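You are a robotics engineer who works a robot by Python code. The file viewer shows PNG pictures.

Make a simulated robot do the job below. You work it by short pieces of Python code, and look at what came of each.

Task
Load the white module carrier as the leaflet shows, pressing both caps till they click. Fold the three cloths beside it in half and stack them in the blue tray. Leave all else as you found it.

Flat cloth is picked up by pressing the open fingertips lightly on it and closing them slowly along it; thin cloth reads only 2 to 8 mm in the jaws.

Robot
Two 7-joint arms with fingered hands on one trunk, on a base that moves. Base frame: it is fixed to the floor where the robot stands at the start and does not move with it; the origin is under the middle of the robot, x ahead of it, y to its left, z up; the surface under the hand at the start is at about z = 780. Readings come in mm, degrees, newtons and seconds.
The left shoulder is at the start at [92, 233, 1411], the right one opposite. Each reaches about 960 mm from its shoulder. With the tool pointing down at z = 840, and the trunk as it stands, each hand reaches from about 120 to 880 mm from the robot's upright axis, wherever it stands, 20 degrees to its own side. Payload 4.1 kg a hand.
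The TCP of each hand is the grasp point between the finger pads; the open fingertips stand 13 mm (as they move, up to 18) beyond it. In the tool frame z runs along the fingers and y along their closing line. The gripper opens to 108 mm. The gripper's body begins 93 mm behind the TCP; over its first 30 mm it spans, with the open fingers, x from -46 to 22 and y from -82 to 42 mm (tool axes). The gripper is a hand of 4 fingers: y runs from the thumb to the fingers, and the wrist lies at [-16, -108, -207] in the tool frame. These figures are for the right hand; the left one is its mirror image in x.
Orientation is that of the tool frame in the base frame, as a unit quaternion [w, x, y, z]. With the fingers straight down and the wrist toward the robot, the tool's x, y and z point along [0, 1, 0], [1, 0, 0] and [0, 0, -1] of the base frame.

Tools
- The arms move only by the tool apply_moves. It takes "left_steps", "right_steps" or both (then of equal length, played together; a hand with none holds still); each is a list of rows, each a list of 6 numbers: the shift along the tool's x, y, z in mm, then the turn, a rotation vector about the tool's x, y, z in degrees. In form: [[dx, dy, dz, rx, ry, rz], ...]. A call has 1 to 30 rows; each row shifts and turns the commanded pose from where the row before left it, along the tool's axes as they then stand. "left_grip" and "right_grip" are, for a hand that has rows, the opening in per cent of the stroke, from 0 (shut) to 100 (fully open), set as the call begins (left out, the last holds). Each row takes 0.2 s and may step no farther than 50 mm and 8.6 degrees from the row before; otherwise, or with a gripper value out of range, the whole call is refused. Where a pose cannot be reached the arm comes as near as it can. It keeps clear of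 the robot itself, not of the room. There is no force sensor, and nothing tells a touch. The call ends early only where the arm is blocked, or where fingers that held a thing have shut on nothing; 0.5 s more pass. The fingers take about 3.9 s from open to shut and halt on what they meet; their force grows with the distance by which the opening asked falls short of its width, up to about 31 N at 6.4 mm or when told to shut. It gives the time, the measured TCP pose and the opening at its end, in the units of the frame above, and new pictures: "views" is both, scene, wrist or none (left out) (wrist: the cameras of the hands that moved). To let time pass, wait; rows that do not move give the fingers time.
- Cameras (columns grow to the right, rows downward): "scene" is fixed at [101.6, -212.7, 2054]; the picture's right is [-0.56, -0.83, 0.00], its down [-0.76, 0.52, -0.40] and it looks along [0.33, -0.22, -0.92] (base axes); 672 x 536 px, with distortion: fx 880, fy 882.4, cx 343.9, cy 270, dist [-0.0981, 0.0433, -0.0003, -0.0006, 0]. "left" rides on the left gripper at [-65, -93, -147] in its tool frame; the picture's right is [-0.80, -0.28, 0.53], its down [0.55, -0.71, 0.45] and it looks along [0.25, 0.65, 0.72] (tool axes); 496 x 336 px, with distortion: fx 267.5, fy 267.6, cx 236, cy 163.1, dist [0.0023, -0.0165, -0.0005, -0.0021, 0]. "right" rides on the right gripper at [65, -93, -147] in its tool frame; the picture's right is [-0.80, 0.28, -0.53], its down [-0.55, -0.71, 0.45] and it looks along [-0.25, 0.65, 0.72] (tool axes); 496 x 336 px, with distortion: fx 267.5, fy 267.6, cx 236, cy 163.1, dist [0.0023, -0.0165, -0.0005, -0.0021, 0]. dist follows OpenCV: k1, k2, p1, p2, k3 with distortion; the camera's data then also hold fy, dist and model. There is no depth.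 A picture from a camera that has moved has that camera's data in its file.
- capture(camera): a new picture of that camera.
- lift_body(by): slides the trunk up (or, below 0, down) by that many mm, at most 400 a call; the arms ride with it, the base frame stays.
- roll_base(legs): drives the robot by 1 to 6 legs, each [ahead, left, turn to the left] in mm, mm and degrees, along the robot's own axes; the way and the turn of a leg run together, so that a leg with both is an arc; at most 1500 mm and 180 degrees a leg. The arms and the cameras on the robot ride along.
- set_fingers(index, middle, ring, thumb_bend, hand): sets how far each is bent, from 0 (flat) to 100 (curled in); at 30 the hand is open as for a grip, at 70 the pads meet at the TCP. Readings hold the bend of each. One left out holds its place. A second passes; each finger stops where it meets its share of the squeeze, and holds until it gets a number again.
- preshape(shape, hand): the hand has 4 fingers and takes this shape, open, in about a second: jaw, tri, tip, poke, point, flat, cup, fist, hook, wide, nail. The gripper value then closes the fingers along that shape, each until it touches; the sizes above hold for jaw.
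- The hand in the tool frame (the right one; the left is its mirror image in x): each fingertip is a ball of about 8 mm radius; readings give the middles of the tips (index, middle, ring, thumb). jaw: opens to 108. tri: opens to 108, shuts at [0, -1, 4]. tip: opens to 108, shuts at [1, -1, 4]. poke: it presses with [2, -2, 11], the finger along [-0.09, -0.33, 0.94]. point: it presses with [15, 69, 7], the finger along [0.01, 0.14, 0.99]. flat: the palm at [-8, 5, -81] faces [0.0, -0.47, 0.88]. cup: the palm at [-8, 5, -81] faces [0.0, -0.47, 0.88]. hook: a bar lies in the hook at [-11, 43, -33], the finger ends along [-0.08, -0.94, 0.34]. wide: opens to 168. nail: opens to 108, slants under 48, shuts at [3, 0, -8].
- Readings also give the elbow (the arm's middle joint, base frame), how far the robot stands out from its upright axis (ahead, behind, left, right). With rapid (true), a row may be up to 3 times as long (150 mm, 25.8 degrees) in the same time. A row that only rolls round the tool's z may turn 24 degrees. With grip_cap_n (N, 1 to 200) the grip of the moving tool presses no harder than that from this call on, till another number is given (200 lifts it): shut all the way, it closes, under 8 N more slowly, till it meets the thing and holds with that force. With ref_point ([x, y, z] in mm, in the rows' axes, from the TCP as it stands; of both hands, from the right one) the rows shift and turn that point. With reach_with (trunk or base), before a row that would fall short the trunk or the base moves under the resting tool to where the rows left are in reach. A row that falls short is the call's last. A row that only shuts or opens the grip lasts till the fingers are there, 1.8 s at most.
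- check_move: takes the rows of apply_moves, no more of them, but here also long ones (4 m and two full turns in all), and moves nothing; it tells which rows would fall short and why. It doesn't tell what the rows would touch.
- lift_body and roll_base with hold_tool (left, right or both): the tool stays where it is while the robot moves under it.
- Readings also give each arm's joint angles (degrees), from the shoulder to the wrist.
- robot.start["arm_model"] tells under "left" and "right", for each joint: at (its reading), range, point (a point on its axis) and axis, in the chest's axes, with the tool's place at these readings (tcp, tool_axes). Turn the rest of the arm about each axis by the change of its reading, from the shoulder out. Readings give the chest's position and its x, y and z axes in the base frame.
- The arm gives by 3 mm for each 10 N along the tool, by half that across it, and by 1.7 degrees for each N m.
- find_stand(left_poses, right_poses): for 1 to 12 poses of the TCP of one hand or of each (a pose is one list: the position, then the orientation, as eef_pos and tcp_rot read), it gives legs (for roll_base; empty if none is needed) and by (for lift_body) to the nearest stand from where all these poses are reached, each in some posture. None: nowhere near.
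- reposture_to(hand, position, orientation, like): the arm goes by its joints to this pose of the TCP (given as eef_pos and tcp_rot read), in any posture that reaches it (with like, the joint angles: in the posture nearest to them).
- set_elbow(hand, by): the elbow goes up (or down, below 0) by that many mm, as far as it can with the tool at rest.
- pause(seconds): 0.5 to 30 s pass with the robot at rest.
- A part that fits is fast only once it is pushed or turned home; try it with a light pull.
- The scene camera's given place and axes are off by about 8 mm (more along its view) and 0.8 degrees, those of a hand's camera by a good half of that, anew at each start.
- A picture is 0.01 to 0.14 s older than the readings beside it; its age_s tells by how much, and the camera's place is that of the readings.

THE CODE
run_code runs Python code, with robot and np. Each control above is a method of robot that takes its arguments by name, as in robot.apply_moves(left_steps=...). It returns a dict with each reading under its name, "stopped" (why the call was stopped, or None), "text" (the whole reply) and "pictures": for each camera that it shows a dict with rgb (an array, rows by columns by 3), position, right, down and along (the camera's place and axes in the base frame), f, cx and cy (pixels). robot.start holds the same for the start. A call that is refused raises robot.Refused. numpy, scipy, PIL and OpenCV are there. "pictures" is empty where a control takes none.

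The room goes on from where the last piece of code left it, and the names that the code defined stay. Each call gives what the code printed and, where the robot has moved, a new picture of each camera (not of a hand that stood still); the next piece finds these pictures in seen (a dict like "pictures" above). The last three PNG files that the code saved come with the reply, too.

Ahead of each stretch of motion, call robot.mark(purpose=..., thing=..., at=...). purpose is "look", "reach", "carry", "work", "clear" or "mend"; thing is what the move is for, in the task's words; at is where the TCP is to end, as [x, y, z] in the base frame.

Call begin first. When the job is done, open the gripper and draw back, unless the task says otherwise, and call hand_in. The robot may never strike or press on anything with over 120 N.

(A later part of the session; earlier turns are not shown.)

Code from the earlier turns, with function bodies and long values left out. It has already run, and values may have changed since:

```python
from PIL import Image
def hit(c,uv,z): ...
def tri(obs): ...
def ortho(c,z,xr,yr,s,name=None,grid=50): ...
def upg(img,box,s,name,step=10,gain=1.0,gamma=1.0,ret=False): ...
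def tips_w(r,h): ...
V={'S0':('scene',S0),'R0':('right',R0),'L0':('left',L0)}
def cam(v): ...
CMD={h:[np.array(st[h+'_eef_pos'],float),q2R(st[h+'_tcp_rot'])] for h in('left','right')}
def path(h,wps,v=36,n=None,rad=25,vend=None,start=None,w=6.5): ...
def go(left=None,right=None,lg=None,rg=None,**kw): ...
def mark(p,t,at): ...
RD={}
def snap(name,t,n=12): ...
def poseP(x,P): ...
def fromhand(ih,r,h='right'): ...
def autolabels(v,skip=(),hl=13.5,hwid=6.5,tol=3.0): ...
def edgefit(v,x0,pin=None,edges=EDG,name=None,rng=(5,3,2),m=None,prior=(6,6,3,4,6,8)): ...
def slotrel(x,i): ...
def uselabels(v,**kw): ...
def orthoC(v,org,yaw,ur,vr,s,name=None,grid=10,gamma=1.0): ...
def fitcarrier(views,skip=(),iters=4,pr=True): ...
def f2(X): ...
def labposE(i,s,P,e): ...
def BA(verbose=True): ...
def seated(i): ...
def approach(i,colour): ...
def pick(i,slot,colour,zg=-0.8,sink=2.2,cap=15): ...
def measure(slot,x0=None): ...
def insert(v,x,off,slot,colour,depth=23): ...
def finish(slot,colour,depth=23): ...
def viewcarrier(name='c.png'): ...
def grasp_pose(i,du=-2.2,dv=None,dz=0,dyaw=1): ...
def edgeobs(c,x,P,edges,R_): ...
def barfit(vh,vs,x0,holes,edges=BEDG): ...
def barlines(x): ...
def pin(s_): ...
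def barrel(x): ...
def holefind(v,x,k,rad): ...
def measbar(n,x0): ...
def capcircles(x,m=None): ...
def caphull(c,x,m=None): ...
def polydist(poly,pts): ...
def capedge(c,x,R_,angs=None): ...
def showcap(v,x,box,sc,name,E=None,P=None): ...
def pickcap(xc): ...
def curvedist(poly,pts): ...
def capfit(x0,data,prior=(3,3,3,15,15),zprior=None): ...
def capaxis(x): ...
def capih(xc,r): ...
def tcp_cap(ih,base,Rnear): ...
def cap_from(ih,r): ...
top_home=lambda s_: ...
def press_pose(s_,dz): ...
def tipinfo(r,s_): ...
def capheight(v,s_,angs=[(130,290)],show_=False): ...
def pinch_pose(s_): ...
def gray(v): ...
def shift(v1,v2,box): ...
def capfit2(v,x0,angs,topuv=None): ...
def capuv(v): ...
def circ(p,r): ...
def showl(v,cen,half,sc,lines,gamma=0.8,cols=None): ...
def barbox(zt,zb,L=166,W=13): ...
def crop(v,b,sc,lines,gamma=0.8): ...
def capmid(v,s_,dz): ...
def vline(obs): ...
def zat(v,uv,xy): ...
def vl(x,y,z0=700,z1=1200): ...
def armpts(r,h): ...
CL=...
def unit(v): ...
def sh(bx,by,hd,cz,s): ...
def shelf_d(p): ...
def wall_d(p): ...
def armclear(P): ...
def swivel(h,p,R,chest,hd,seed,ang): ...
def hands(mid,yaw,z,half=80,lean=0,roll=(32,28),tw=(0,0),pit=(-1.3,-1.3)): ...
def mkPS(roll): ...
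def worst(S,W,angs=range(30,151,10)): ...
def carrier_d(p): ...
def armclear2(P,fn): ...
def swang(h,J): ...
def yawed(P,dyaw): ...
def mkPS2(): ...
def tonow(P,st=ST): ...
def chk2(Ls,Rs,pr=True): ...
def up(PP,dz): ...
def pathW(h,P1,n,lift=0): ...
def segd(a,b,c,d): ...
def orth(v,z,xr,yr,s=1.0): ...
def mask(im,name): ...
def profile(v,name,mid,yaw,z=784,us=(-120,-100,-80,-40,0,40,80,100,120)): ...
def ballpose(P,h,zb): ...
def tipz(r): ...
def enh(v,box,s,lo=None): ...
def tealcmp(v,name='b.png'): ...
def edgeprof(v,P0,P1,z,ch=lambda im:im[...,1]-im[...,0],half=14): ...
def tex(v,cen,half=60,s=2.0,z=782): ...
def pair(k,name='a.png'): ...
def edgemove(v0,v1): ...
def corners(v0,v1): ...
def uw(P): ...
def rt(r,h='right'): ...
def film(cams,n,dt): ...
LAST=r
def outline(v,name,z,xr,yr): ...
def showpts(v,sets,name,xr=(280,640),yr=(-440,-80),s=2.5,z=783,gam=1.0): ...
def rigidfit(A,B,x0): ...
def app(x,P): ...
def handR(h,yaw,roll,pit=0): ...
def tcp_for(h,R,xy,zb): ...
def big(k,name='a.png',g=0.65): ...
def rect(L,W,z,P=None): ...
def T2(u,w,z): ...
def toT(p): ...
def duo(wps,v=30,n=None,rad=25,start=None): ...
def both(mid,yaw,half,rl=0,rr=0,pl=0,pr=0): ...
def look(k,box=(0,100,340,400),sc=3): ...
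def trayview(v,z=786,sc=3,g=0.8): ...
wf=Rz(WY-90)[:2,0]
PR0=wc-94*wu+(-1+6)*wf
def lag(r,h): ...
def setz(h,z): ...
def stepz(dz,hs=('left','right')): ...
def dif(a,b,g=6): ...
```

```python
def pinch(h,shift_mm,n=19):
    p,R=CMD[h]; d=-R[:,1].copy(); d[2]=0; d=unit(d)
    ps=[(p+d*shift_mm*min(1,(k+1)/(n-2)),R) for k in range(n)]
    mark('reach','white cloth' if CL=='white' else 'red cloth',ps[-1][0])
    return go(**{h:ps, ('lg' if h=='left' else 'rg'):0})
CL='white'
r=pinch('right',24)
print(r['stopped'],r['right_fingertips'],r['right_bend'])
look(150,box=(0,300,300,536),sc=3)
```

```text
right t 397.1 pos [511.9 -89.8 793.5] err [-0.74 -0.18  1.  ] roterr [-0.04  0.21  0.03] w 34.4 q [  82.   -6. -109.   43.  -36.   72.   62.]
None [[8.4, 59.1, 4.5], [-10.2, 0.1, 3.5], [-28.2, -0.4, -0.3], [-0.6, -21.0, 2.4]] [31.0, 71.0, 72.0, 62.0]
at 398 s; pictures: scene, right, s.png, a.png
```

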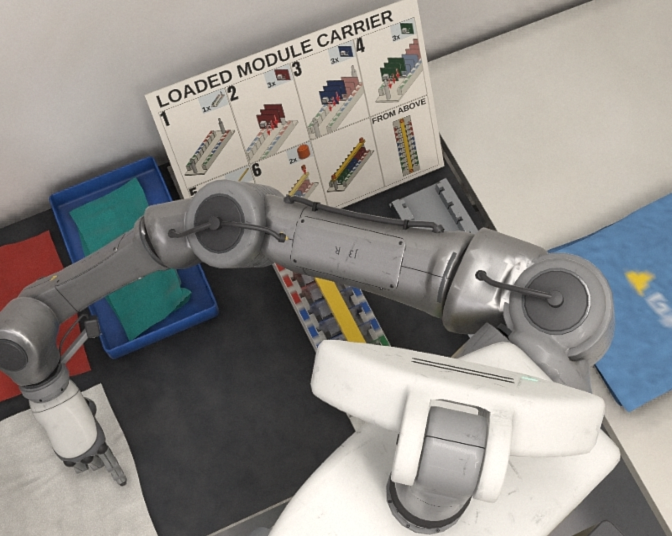

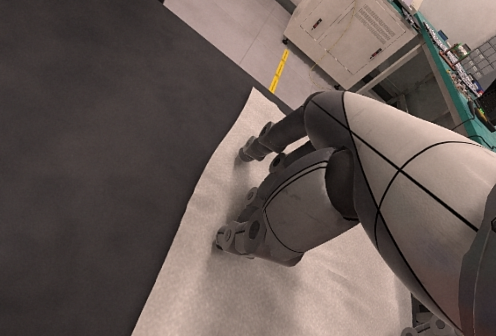

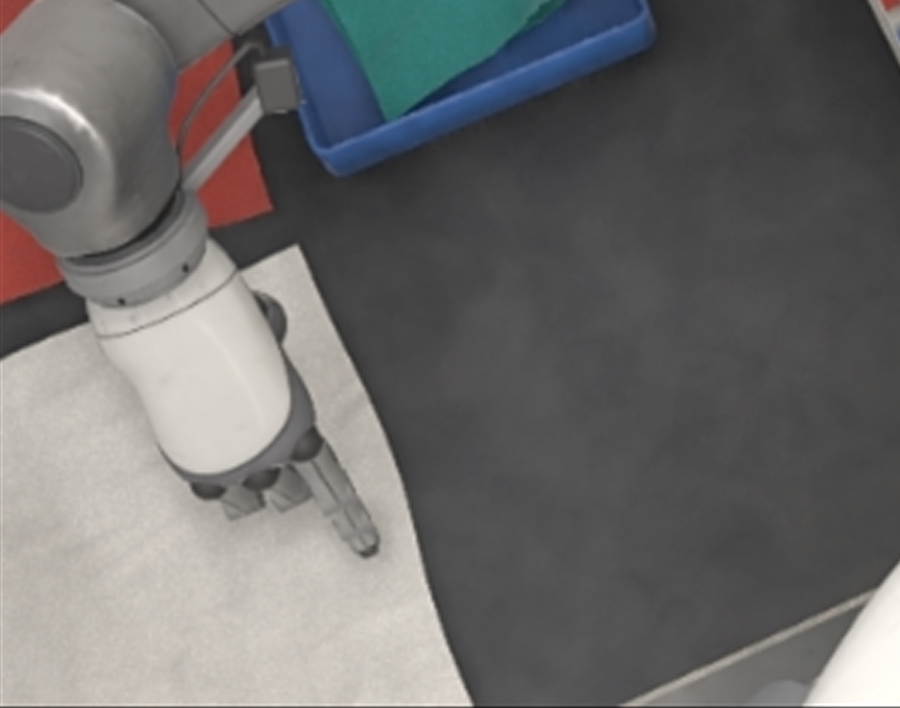

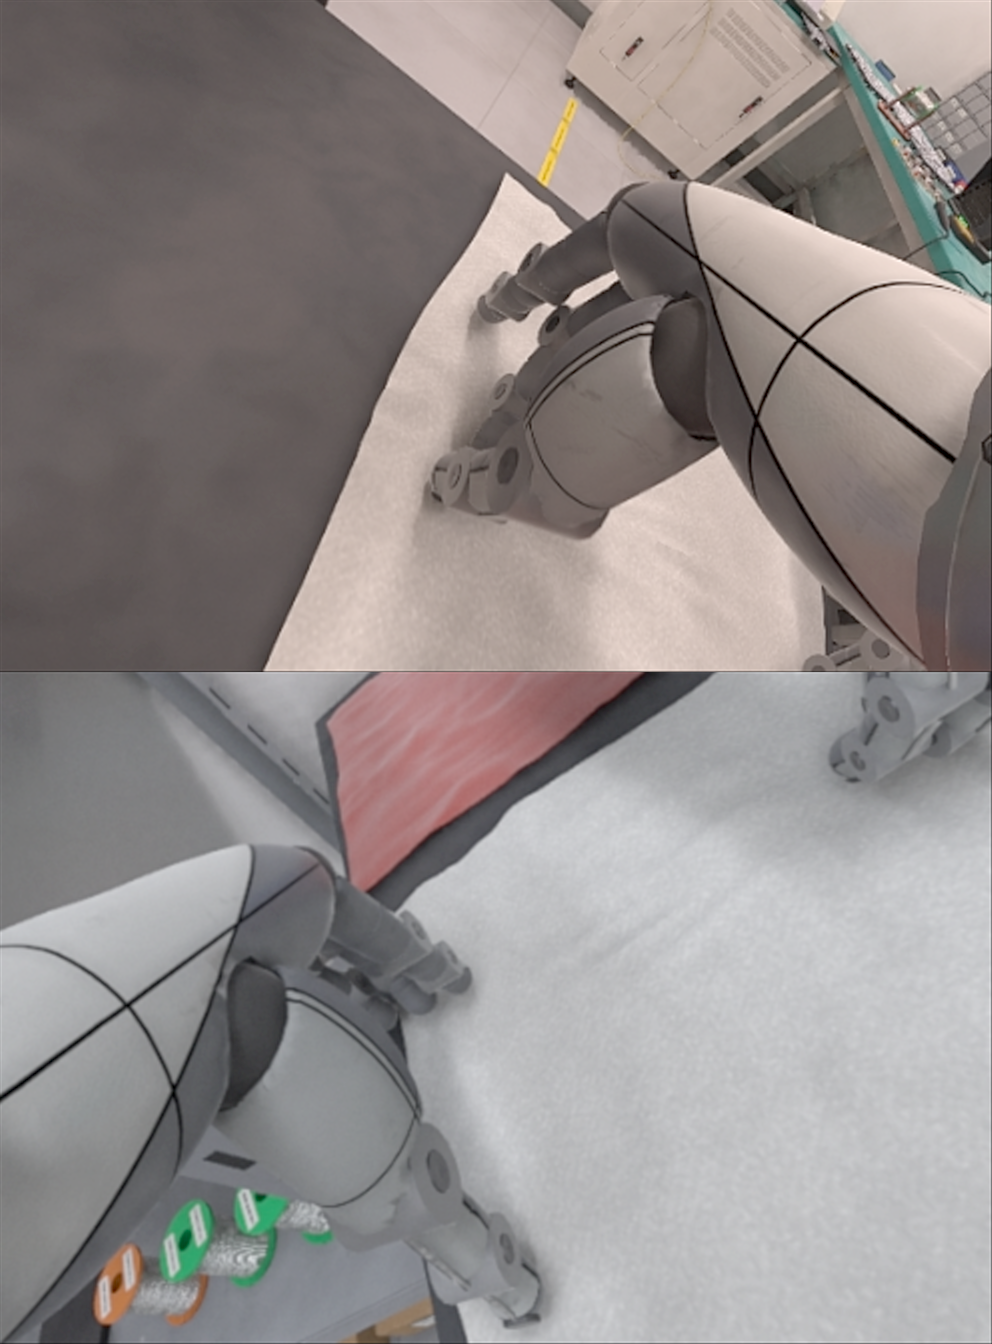

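```python
mark('mend','white cloth',np.r_[PR0,793.6])
Rr=CMD['right'][1]
rp=path('right',[((CMD['right'][0]+[0,0,5]),Rr),(np.r_[PR0,798],Rr),(np.r_[PR0,793.6],Rr)],n=16,rad=4)
r=go(left=[setz('left',793.6)],right=rp+[rp[-1]]*2,rg=97)
print(r['right_fingertips'],r['right_bend'],tips_w(r,'right')[:,2].round(1),tips_w(r,'left')[:,2].round(1))
```

```text
left t 401.3 pos [507.4 102.  794.1] err [1.28 0.86 0.5 ] roterr [-0.09  0.27  0.03] w 105.1 q [  55.   91. -113.  117.  -24.  -21.  114.]
right t 401.3 pos [487.7 -86.2 793.7] err [-1.17  0.08  0.1 ] roterr [-0.2   0.22  0.03] w 104.3 q [  83.   -5. -108.   48.  -37.   69.   65.]
[[8.2, 60.2, 3.7], [-9.7, 60.2, 4.2], [-28.5, 60.8, 1.3], [-7.4, -60.1, 1.4]] [31.0, 31.0, 31.0, 31.0] [790.9 790.3 793.1 791.4] [789.5 791.  795.  791.3]
at 401 s; pictures: scene, right
```

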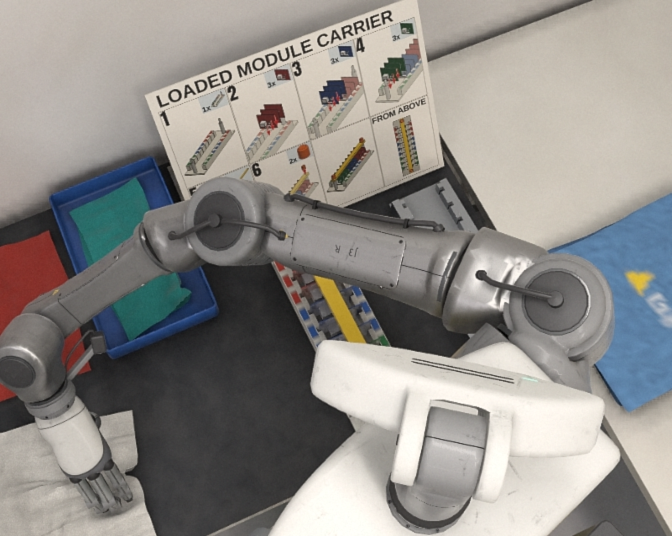

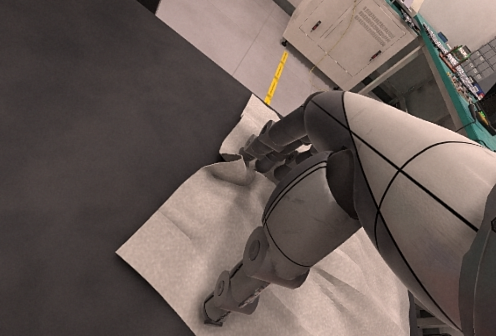

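```python
look(151,box=(0,330,240,536),sc=4)
im=np.hstack([ortho(cam(v),784,(300,680),(-200,180),1.7,None) for v in ['S151','R151']]); Image.fromarray(im).save('b.png')
```

```text
at 401 s; pictures: s.png, a.png, b.png
```

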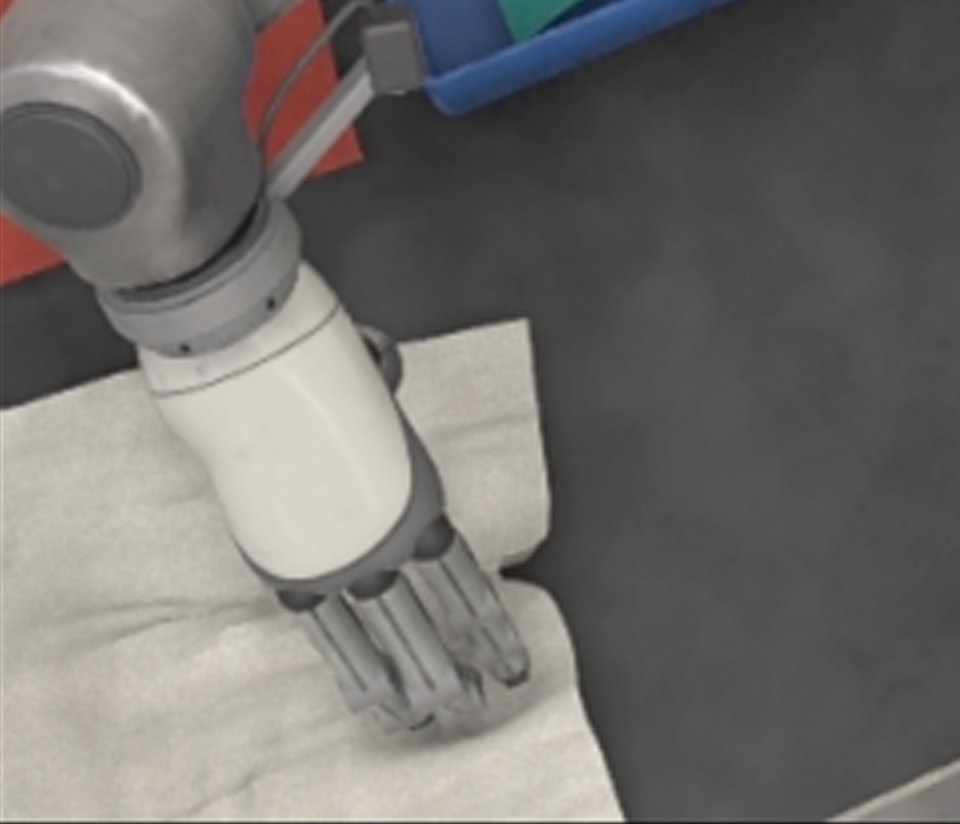

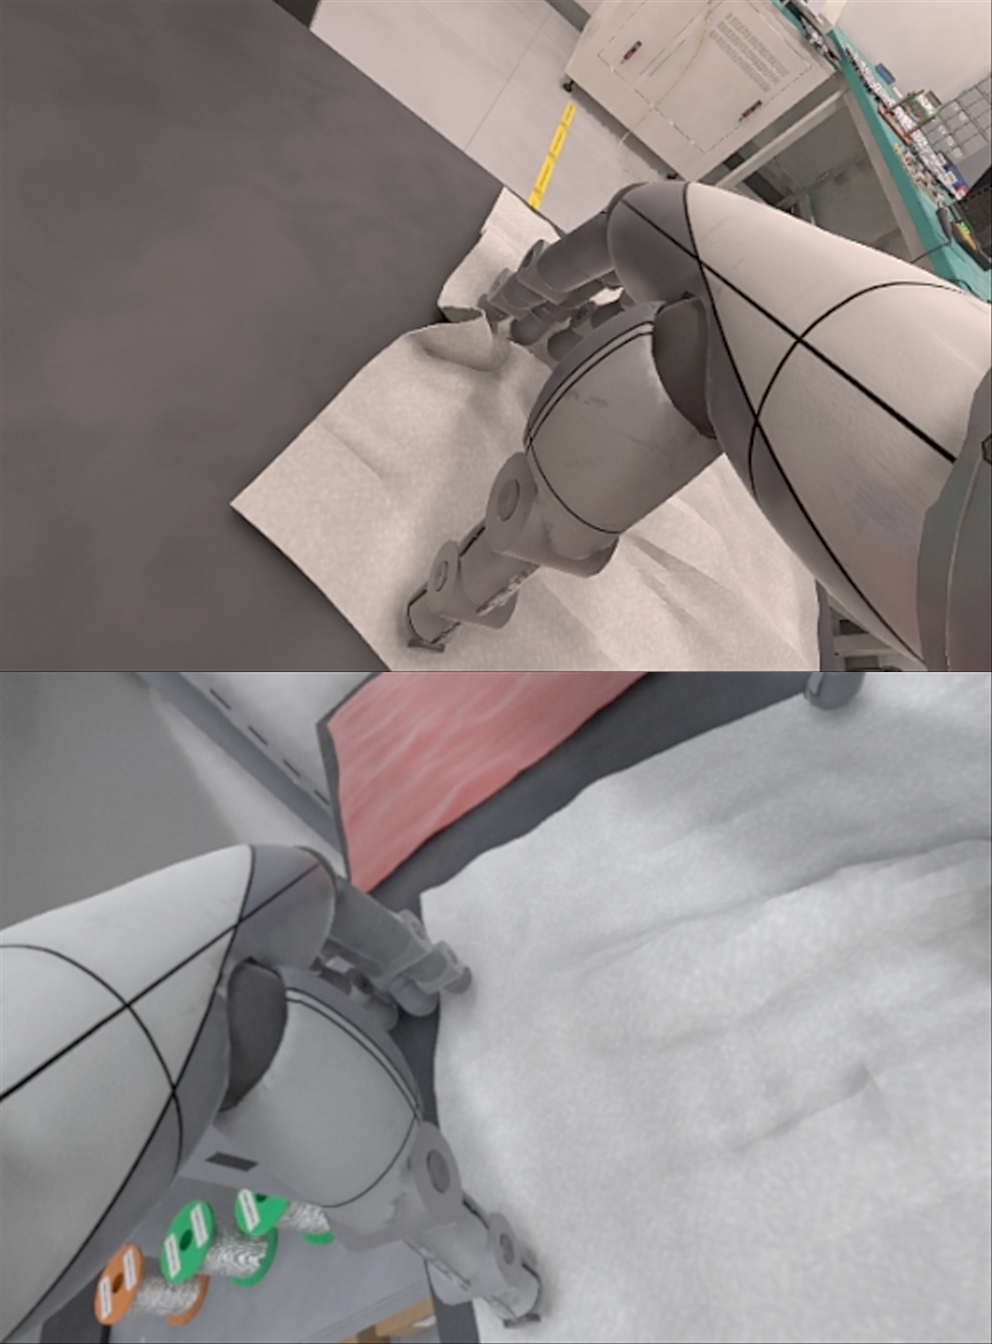

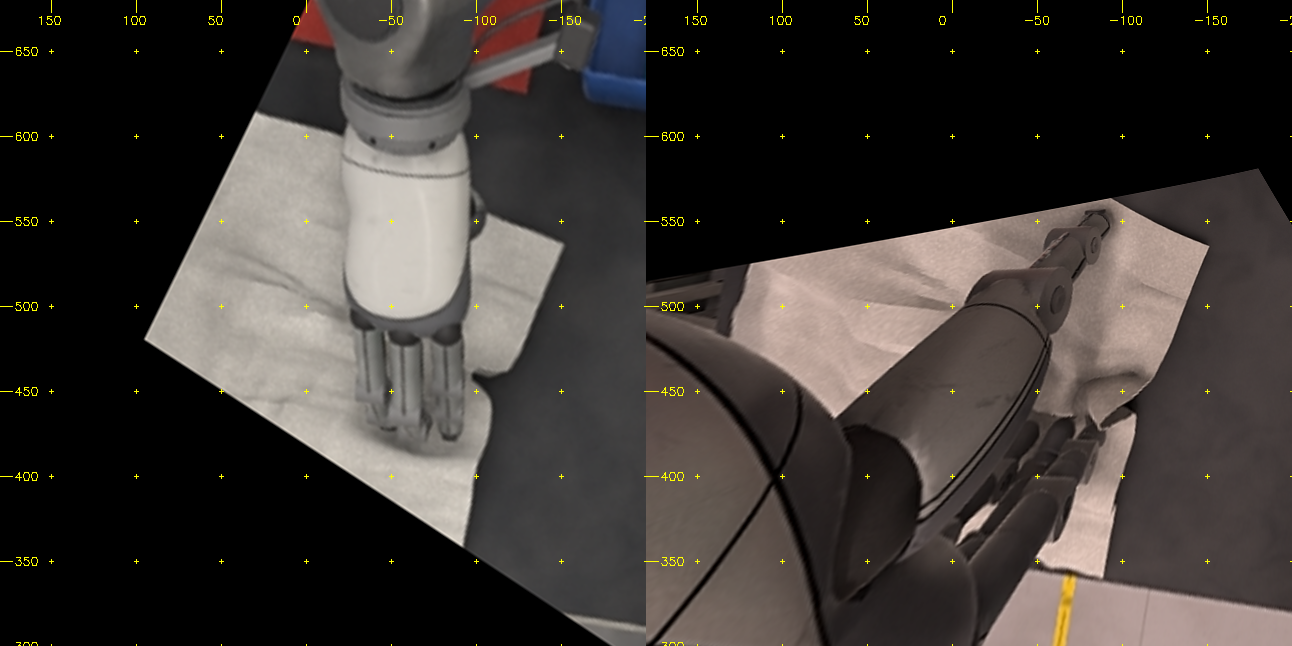

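```python
mark('mend','white cloth',np.r_[PR0,822])
r=go(right=path('right',[(np.r_[PR0+4*wf,822],Rr)],n=4))
look(152,box=(0,330,240,536),sc=4)
im=np.hstack([ortho(cam(v),784,(300,680),(-200,180),1.7,None) for v in ['R152','L152']]); Image.fromarray(im).save('b.png')
```

```text
right t 402.5 pos [491.6 -87.2 821.8] err [-1.23 -0.36 -0.2 ] roterr [-0.2   0.22  0.03] w 104.3 q [  85.   -3. -107.   51.  -37.   69.   66.]
at 402 s; pictures: scene, right, s.png, a.png, b.png
```

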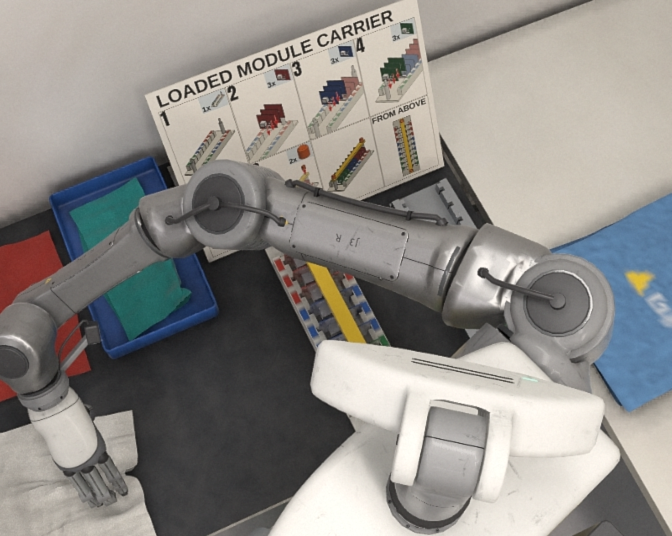

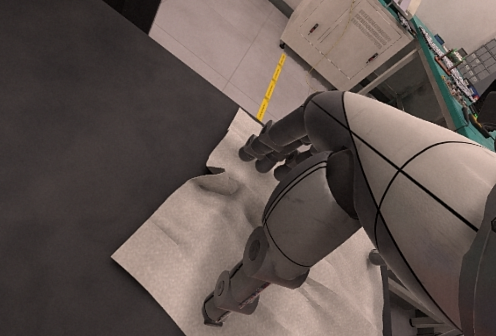

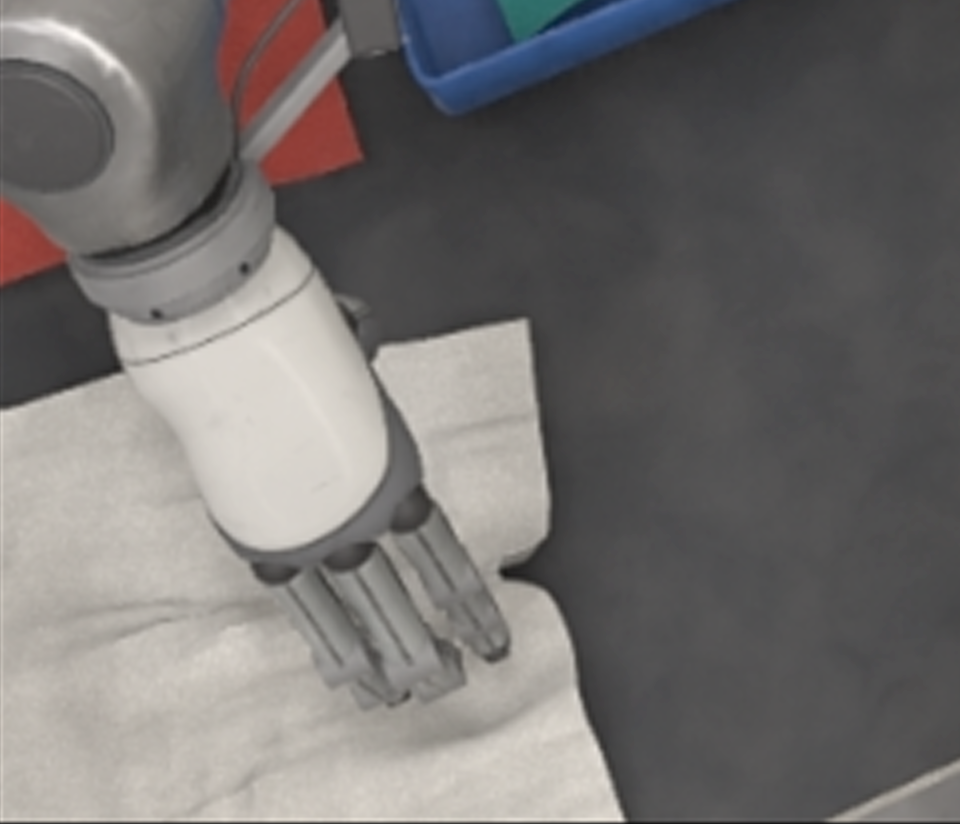

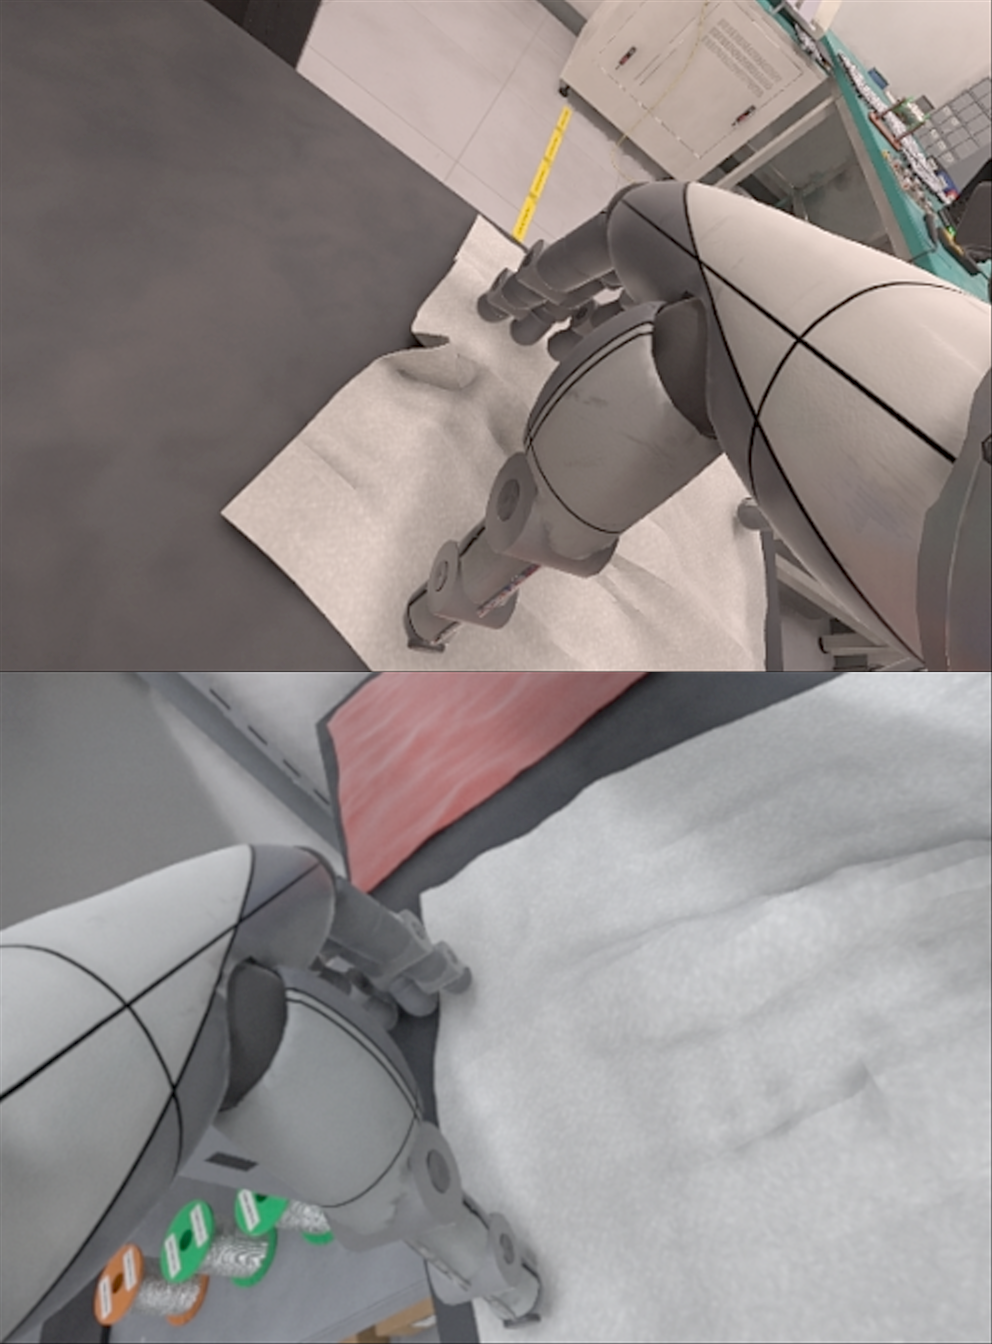

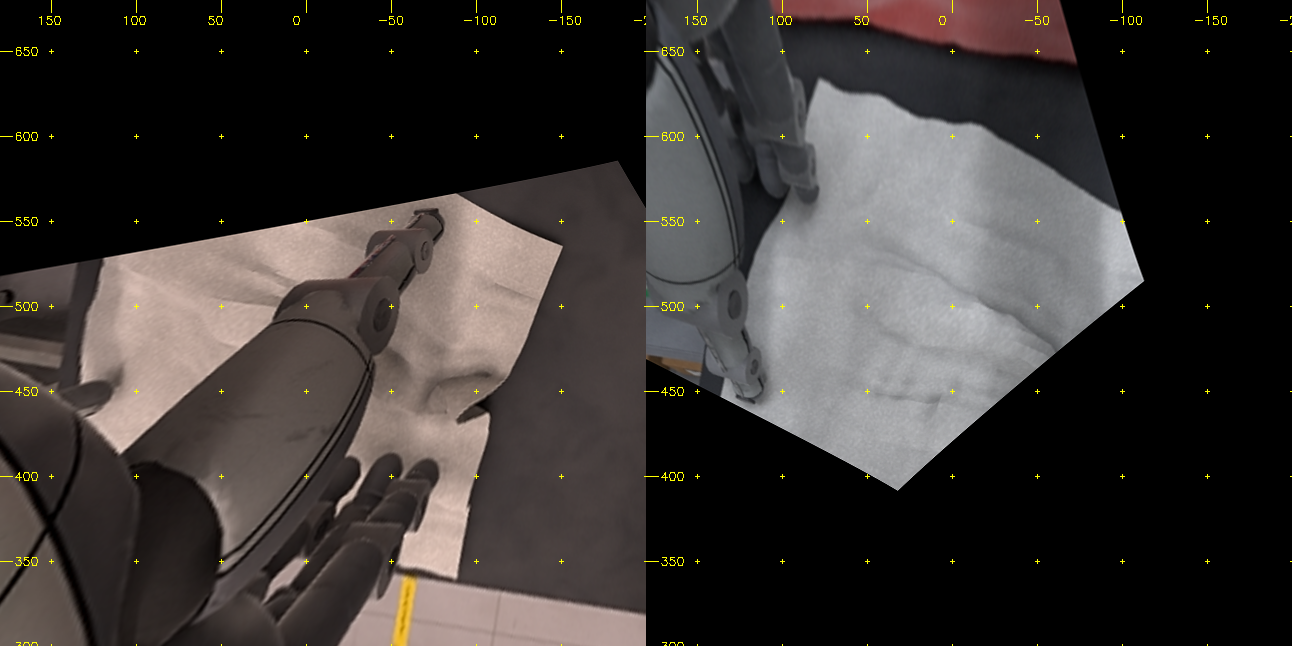

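```python
RRw=handR('right',73,0,-0.6); PRc=np.array([448,-88.])
rp=path('right',[(np.r_[PRc+[6,-2],826],RRw),(np.r_[PRc,818],RRw)],n=12,rad=4)
lp=path('left',[setz('left',812)],n=3)
mark('mend','white cloth',np.r_[PRc,796])
r=go(left=lp,right=rp+[rp[-1]],rg=35)
print(tips_w(r,'right').round(1))
look(153,box=(0,330,240,536),sc=4)
im=np.hstack([ortho(cam(v),784,(300,680),(-200,180),1.7,None) for v in ['R153','L153']]); Image.fromarray(im).save('b.png')
```

```text
left t 405.1 pos [507.5 102.4 812.6] err [1.38 1.26 0.6 ] roterr [-0.09  0.27  0.03] w 105.1 q [  58.   93. -115.  119.  -20.  -21.  111.]
right t 405.1 pos [447.1 -88.4 818.3] err [-0.9 -0.4  0.3] roterr [ 0.   -0.16 -0.17] w 38.6 q [  86.    0. -106.   65.  -40.   56.   79.]
[[419.6 -88.5 815.2]
 [423.7 -71.7 814.6]
 [429.5 -52.9 817. ]
 [473.9 -94.8 814.5]]
at 405 s; pictures: scene, right, left, s.png, a.png, b.png
```

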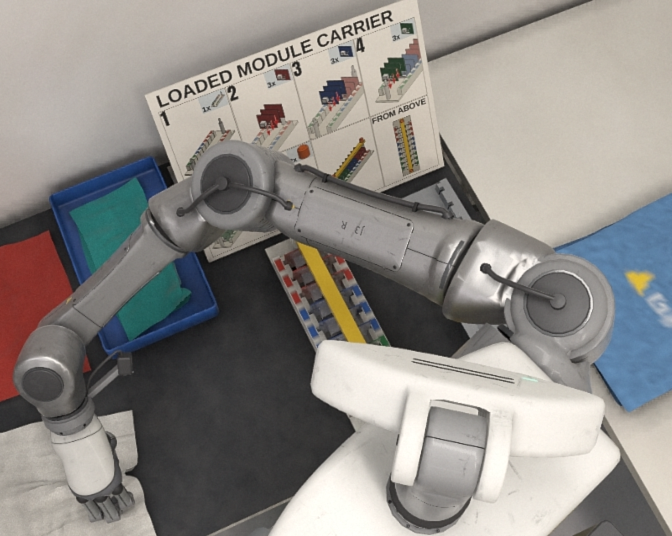

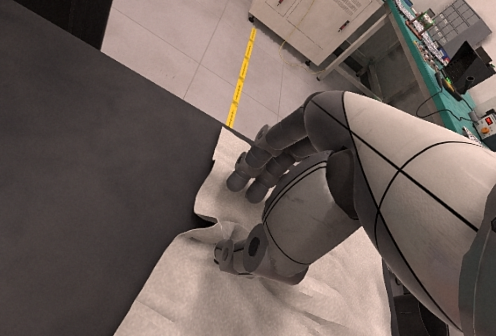

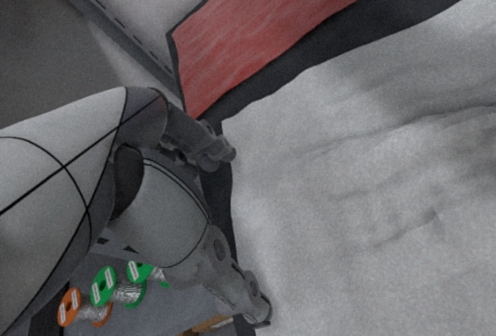

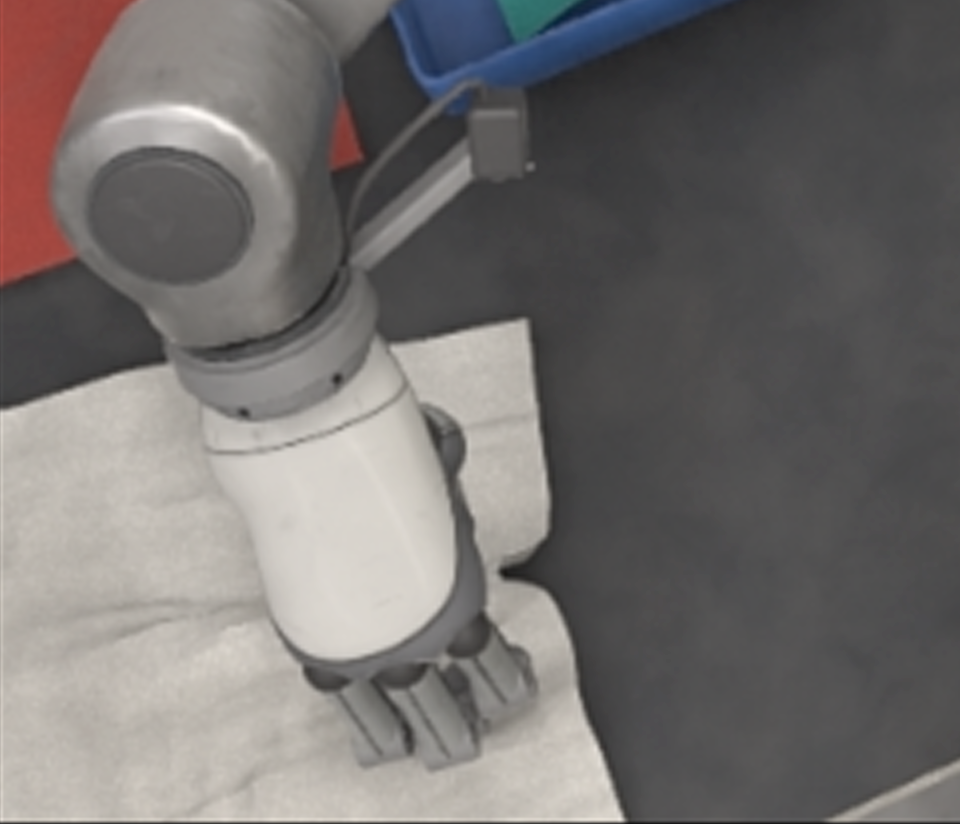

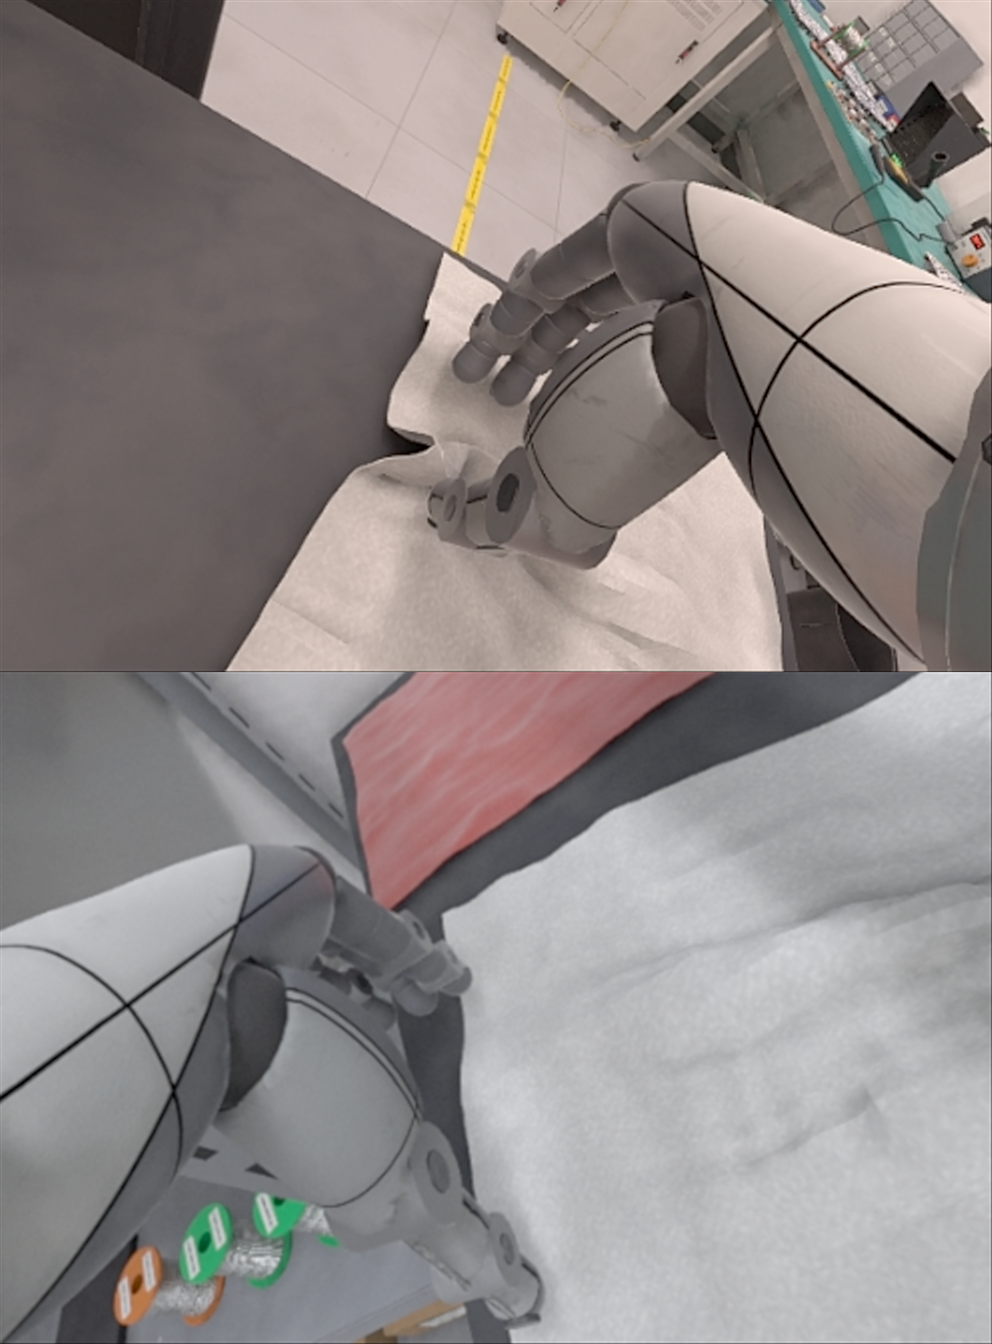

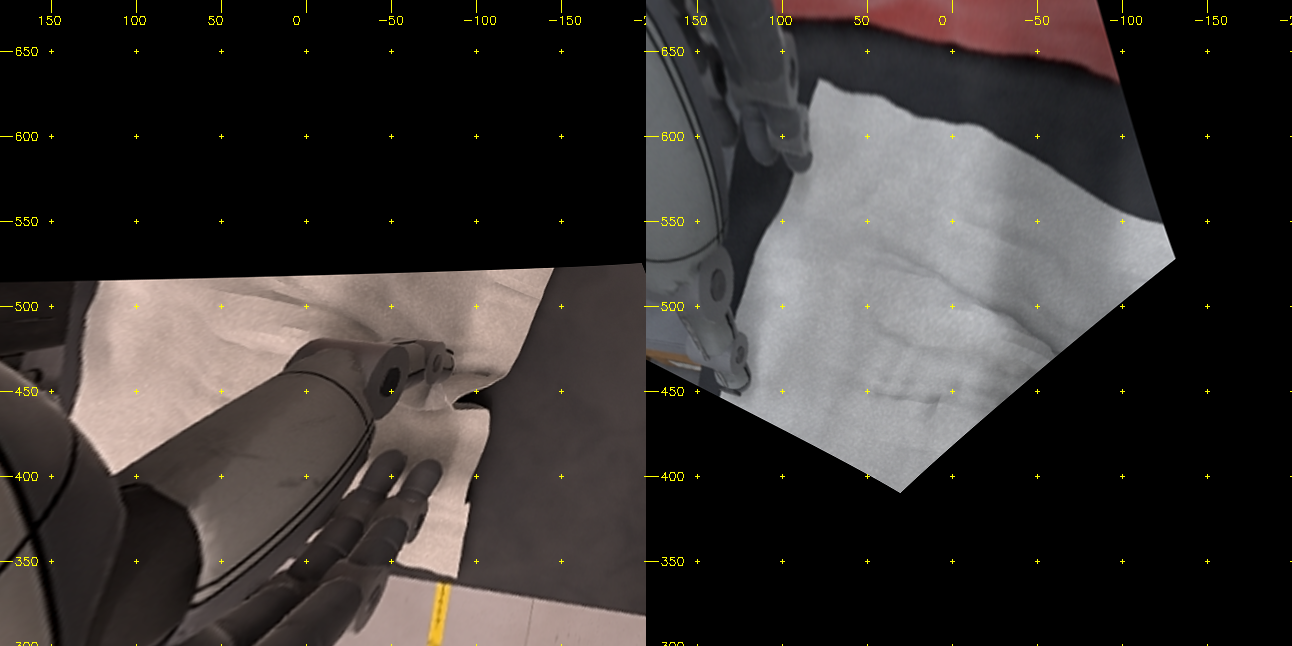

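```python
mark('reach','white cloth',np.r_[PRc,796])
r=go(right=path('right',[setz('right',796.0)],n=4))
print(tips_w(r,'right').round(1))
def pinch(h,shift_mm,nmove,n):
    p,R=CMD[h]; d=-R[:,1].copy(); d[2]=0; d=unit(d)
    ps=[(p+d*shift_mm*min(1,(k+1)/nmove),R) for k in range(n)]
    mark('reach',CL+' cloth',ps[-1][0])
    return go(**{h:ps, ('lg' if h=='left' else 'rg'):0})
r=pinch('right',18,7,9)
print(r['stopped'],r['right_fingertips'],r['right_bend'])
look(154,box=(0,330,240,536),sc=4)
im=np.hstack([ortho(cam(v),784,(300,680),(-200,180),1.7,None) for v in ['R154','L154']]); Image.fromarray(im).save('b.png')
```

```text
right t 406.1 pos [446.7 -88.1 796.7] err [-1.3 -0.1  0.7] roterr [ 0.   -0.16 -0.17] w 38.8 q [  83.   -1. -107.   62.  -40.   56.   78.]
[[419.2 -88.2 793.6]
 [423.3 -71.4 793. ]
 [429.1 -52.6 795.4]
 [473.5 -94.5 792.9]]
right t 408.4 pos [464.3 -93.6 796.5] err [-0.91 -0.34  0.5 ] roterr [ 0.   -0.16 -0.17] w 0.0 q [  83.   -0. -107.   60.  -39.   57.   76.]
None [[8.4, 2.5, 4.3], [-10.0, 0.9, 5.0], [-27.0, 0.4, -0.5], [0.9, -8.7, 4.3]] [70.0, 72.0, 72.0, 70.0]
at 409 s; pictures: scene, right, s.png, a.png, b.png
```

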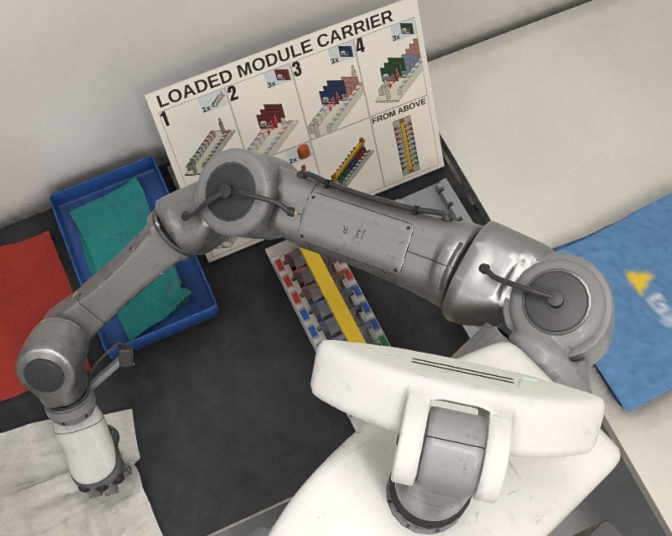

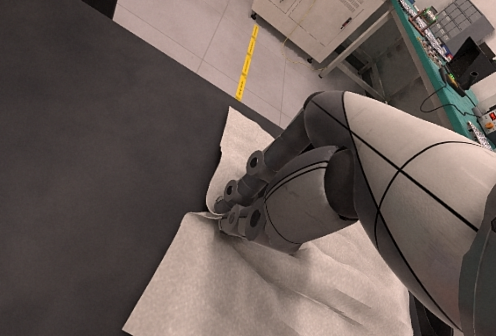

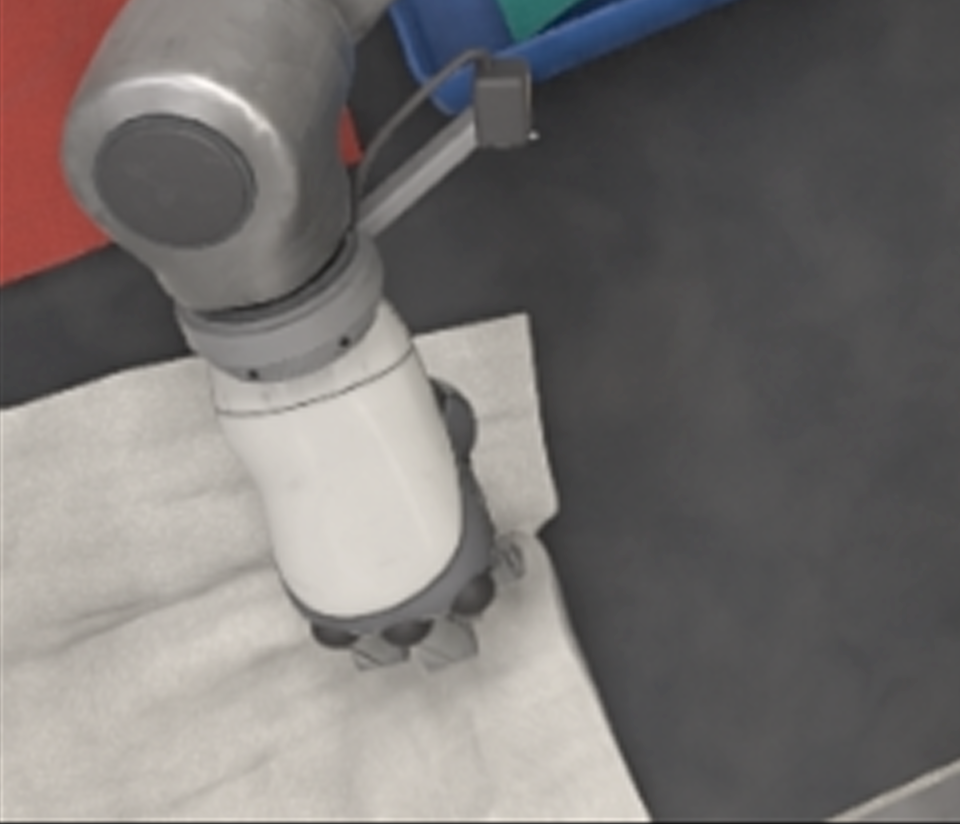

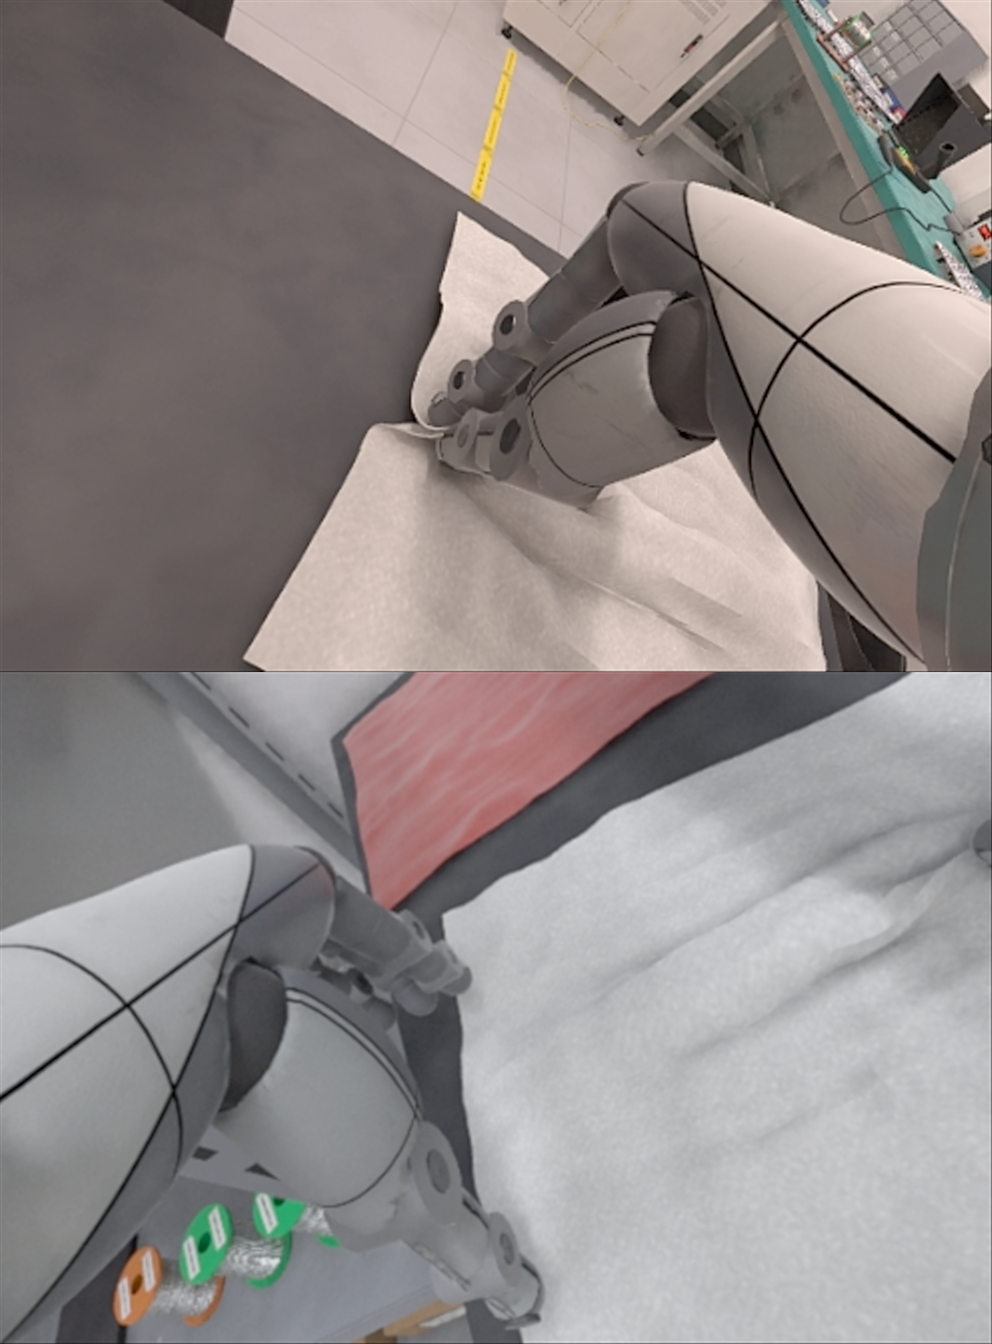

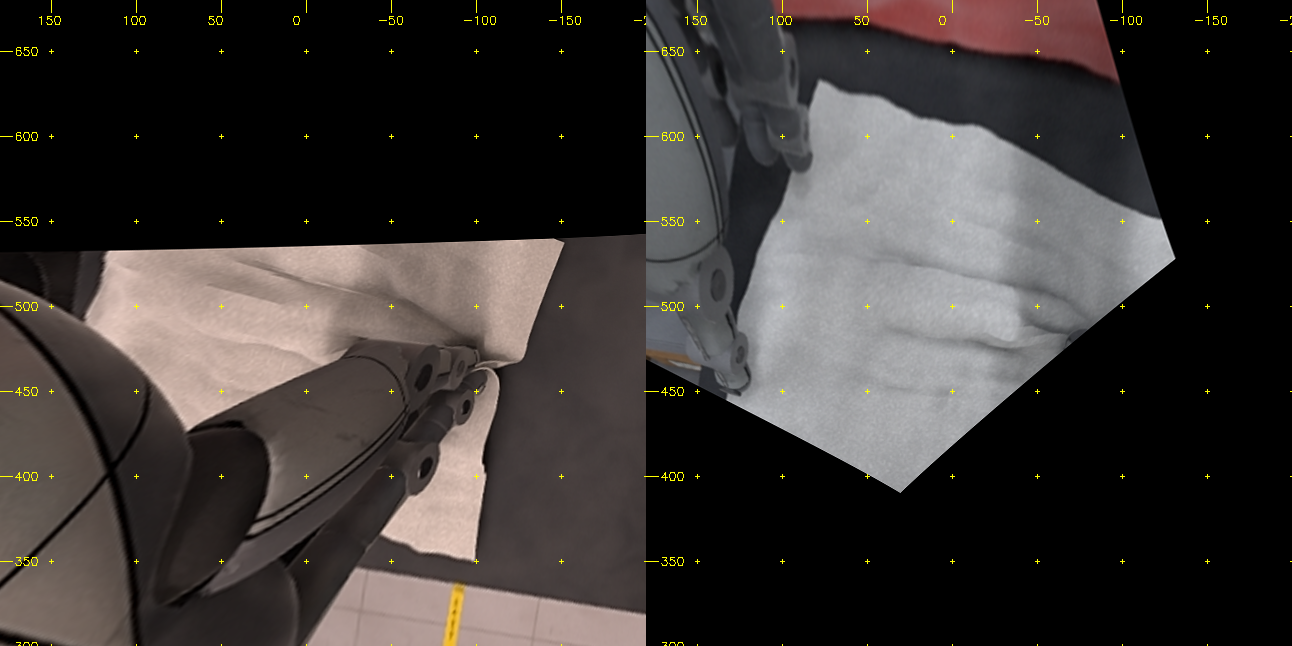

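```python
for v,uv in [('R147',(493,198)),('R150',(507,173)),('R151',(504,187)),('R152',(477,213)),('R153',(444,252)),('R154',(458,211))]:
    print(v,hit(cam(v),np.array(uv)/2,782).round(1))
print('far',hit(cam('R154'),np.array((244,658))/2,782).round(1))
print(tri([(cam('R154'),(122,329)),(cam('S154'),(526/4,330+313/4))]))
a=upg(V['R154'][1]['rgb'],np.array([150,90,290,270]),5,None,0,ret=True,gamma=1.0)
b=upg(V['R150'][1]['rgb'],np.array([170,90,310,270]),5,None,0,ret=True,gamma=1.0)
Image.fromarray(np.hstack([a,b])).save('a.png')
for k in ['R130','R131','R132','R133','R134','R135','L130','L131','L132','L133','L134']:
    if k in RD:
        r_=RD[k]; h='right' if k[0]=='R' else 'left'
        print(k,r_[h+'_eef_pos'],r_[h+'_gripper_width'],r_[h+'_bend'],tips_w(r_,h)[:,2].round(1))
```

```text
R147 [350.8 -92.  782. ]
R150 [349.7 -90.6 782. ]
R151 [337.9 -87.3 782. ]
R152 [337.1 -88.5 782. ]
R153 [338.3 -87.4 782. ]
R154 [347.9 -97.9 782. ]
far [ 537.4 -151.   782. ]
(array([ 537.44, -152.34,  787.22]), [array([-0.4, -0.2]), array([-0.1,  0. ])])
R130 [359.0, -244.7, 794.6] 0.0 [70.0, 71.0, 71.0, 70.0] [790.4 790.3 793.5 792. ]
R131 [358.8, -244.8, 794.6] 0.0 [70.0, 71.0, 71.0, 71.0] [790.4 790.3 793.5 792. ]
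R132 [358.7, -245.1, 794.6] 0.0 [70.0, 71.0, 71.0, 71.0] [790.4 790.3 793.5 792. ]
R134 [358.9, -244.9, 794.6] 0.0 [70.0, 71.0, 71.0, 71.0] [790.4 790.3 793.5 792. ]
R135 [371.7, -244.0, 858.2] 0.0 [70.0, 71.0, 71.0, 71.0] [854.  853.9 857.1 855.6]
L130 [544.6, -285.6, 806.2] 66.7 [46.0, 93.0, 95.0, 44.0] [804.  853.3 870.  804.3]
L131 [533.5, -263.5, 805.7] 83.2 [40.0, 40.0, 40.0, 39.0] [796.4 807.3 820.2 806.1]
L132 [531.9, -267.0, 799.3] 0.0 [62.0, 71.0, 72.0, 70.0] [788.4 799.7 813.5 793.8]
L133 [537.3, -272.1, 798.7] 103.9 [31.0, 32.0, 31.0, 31.0] [794.7 793.4 797.8 796.8]
L134 [540.6, -257.4, 794.3] 0.0 [70.0, 70.0, 72.0, 70.0] [790.  788.5 794.4 791.3]
at 409 s; pictures: a.png
```

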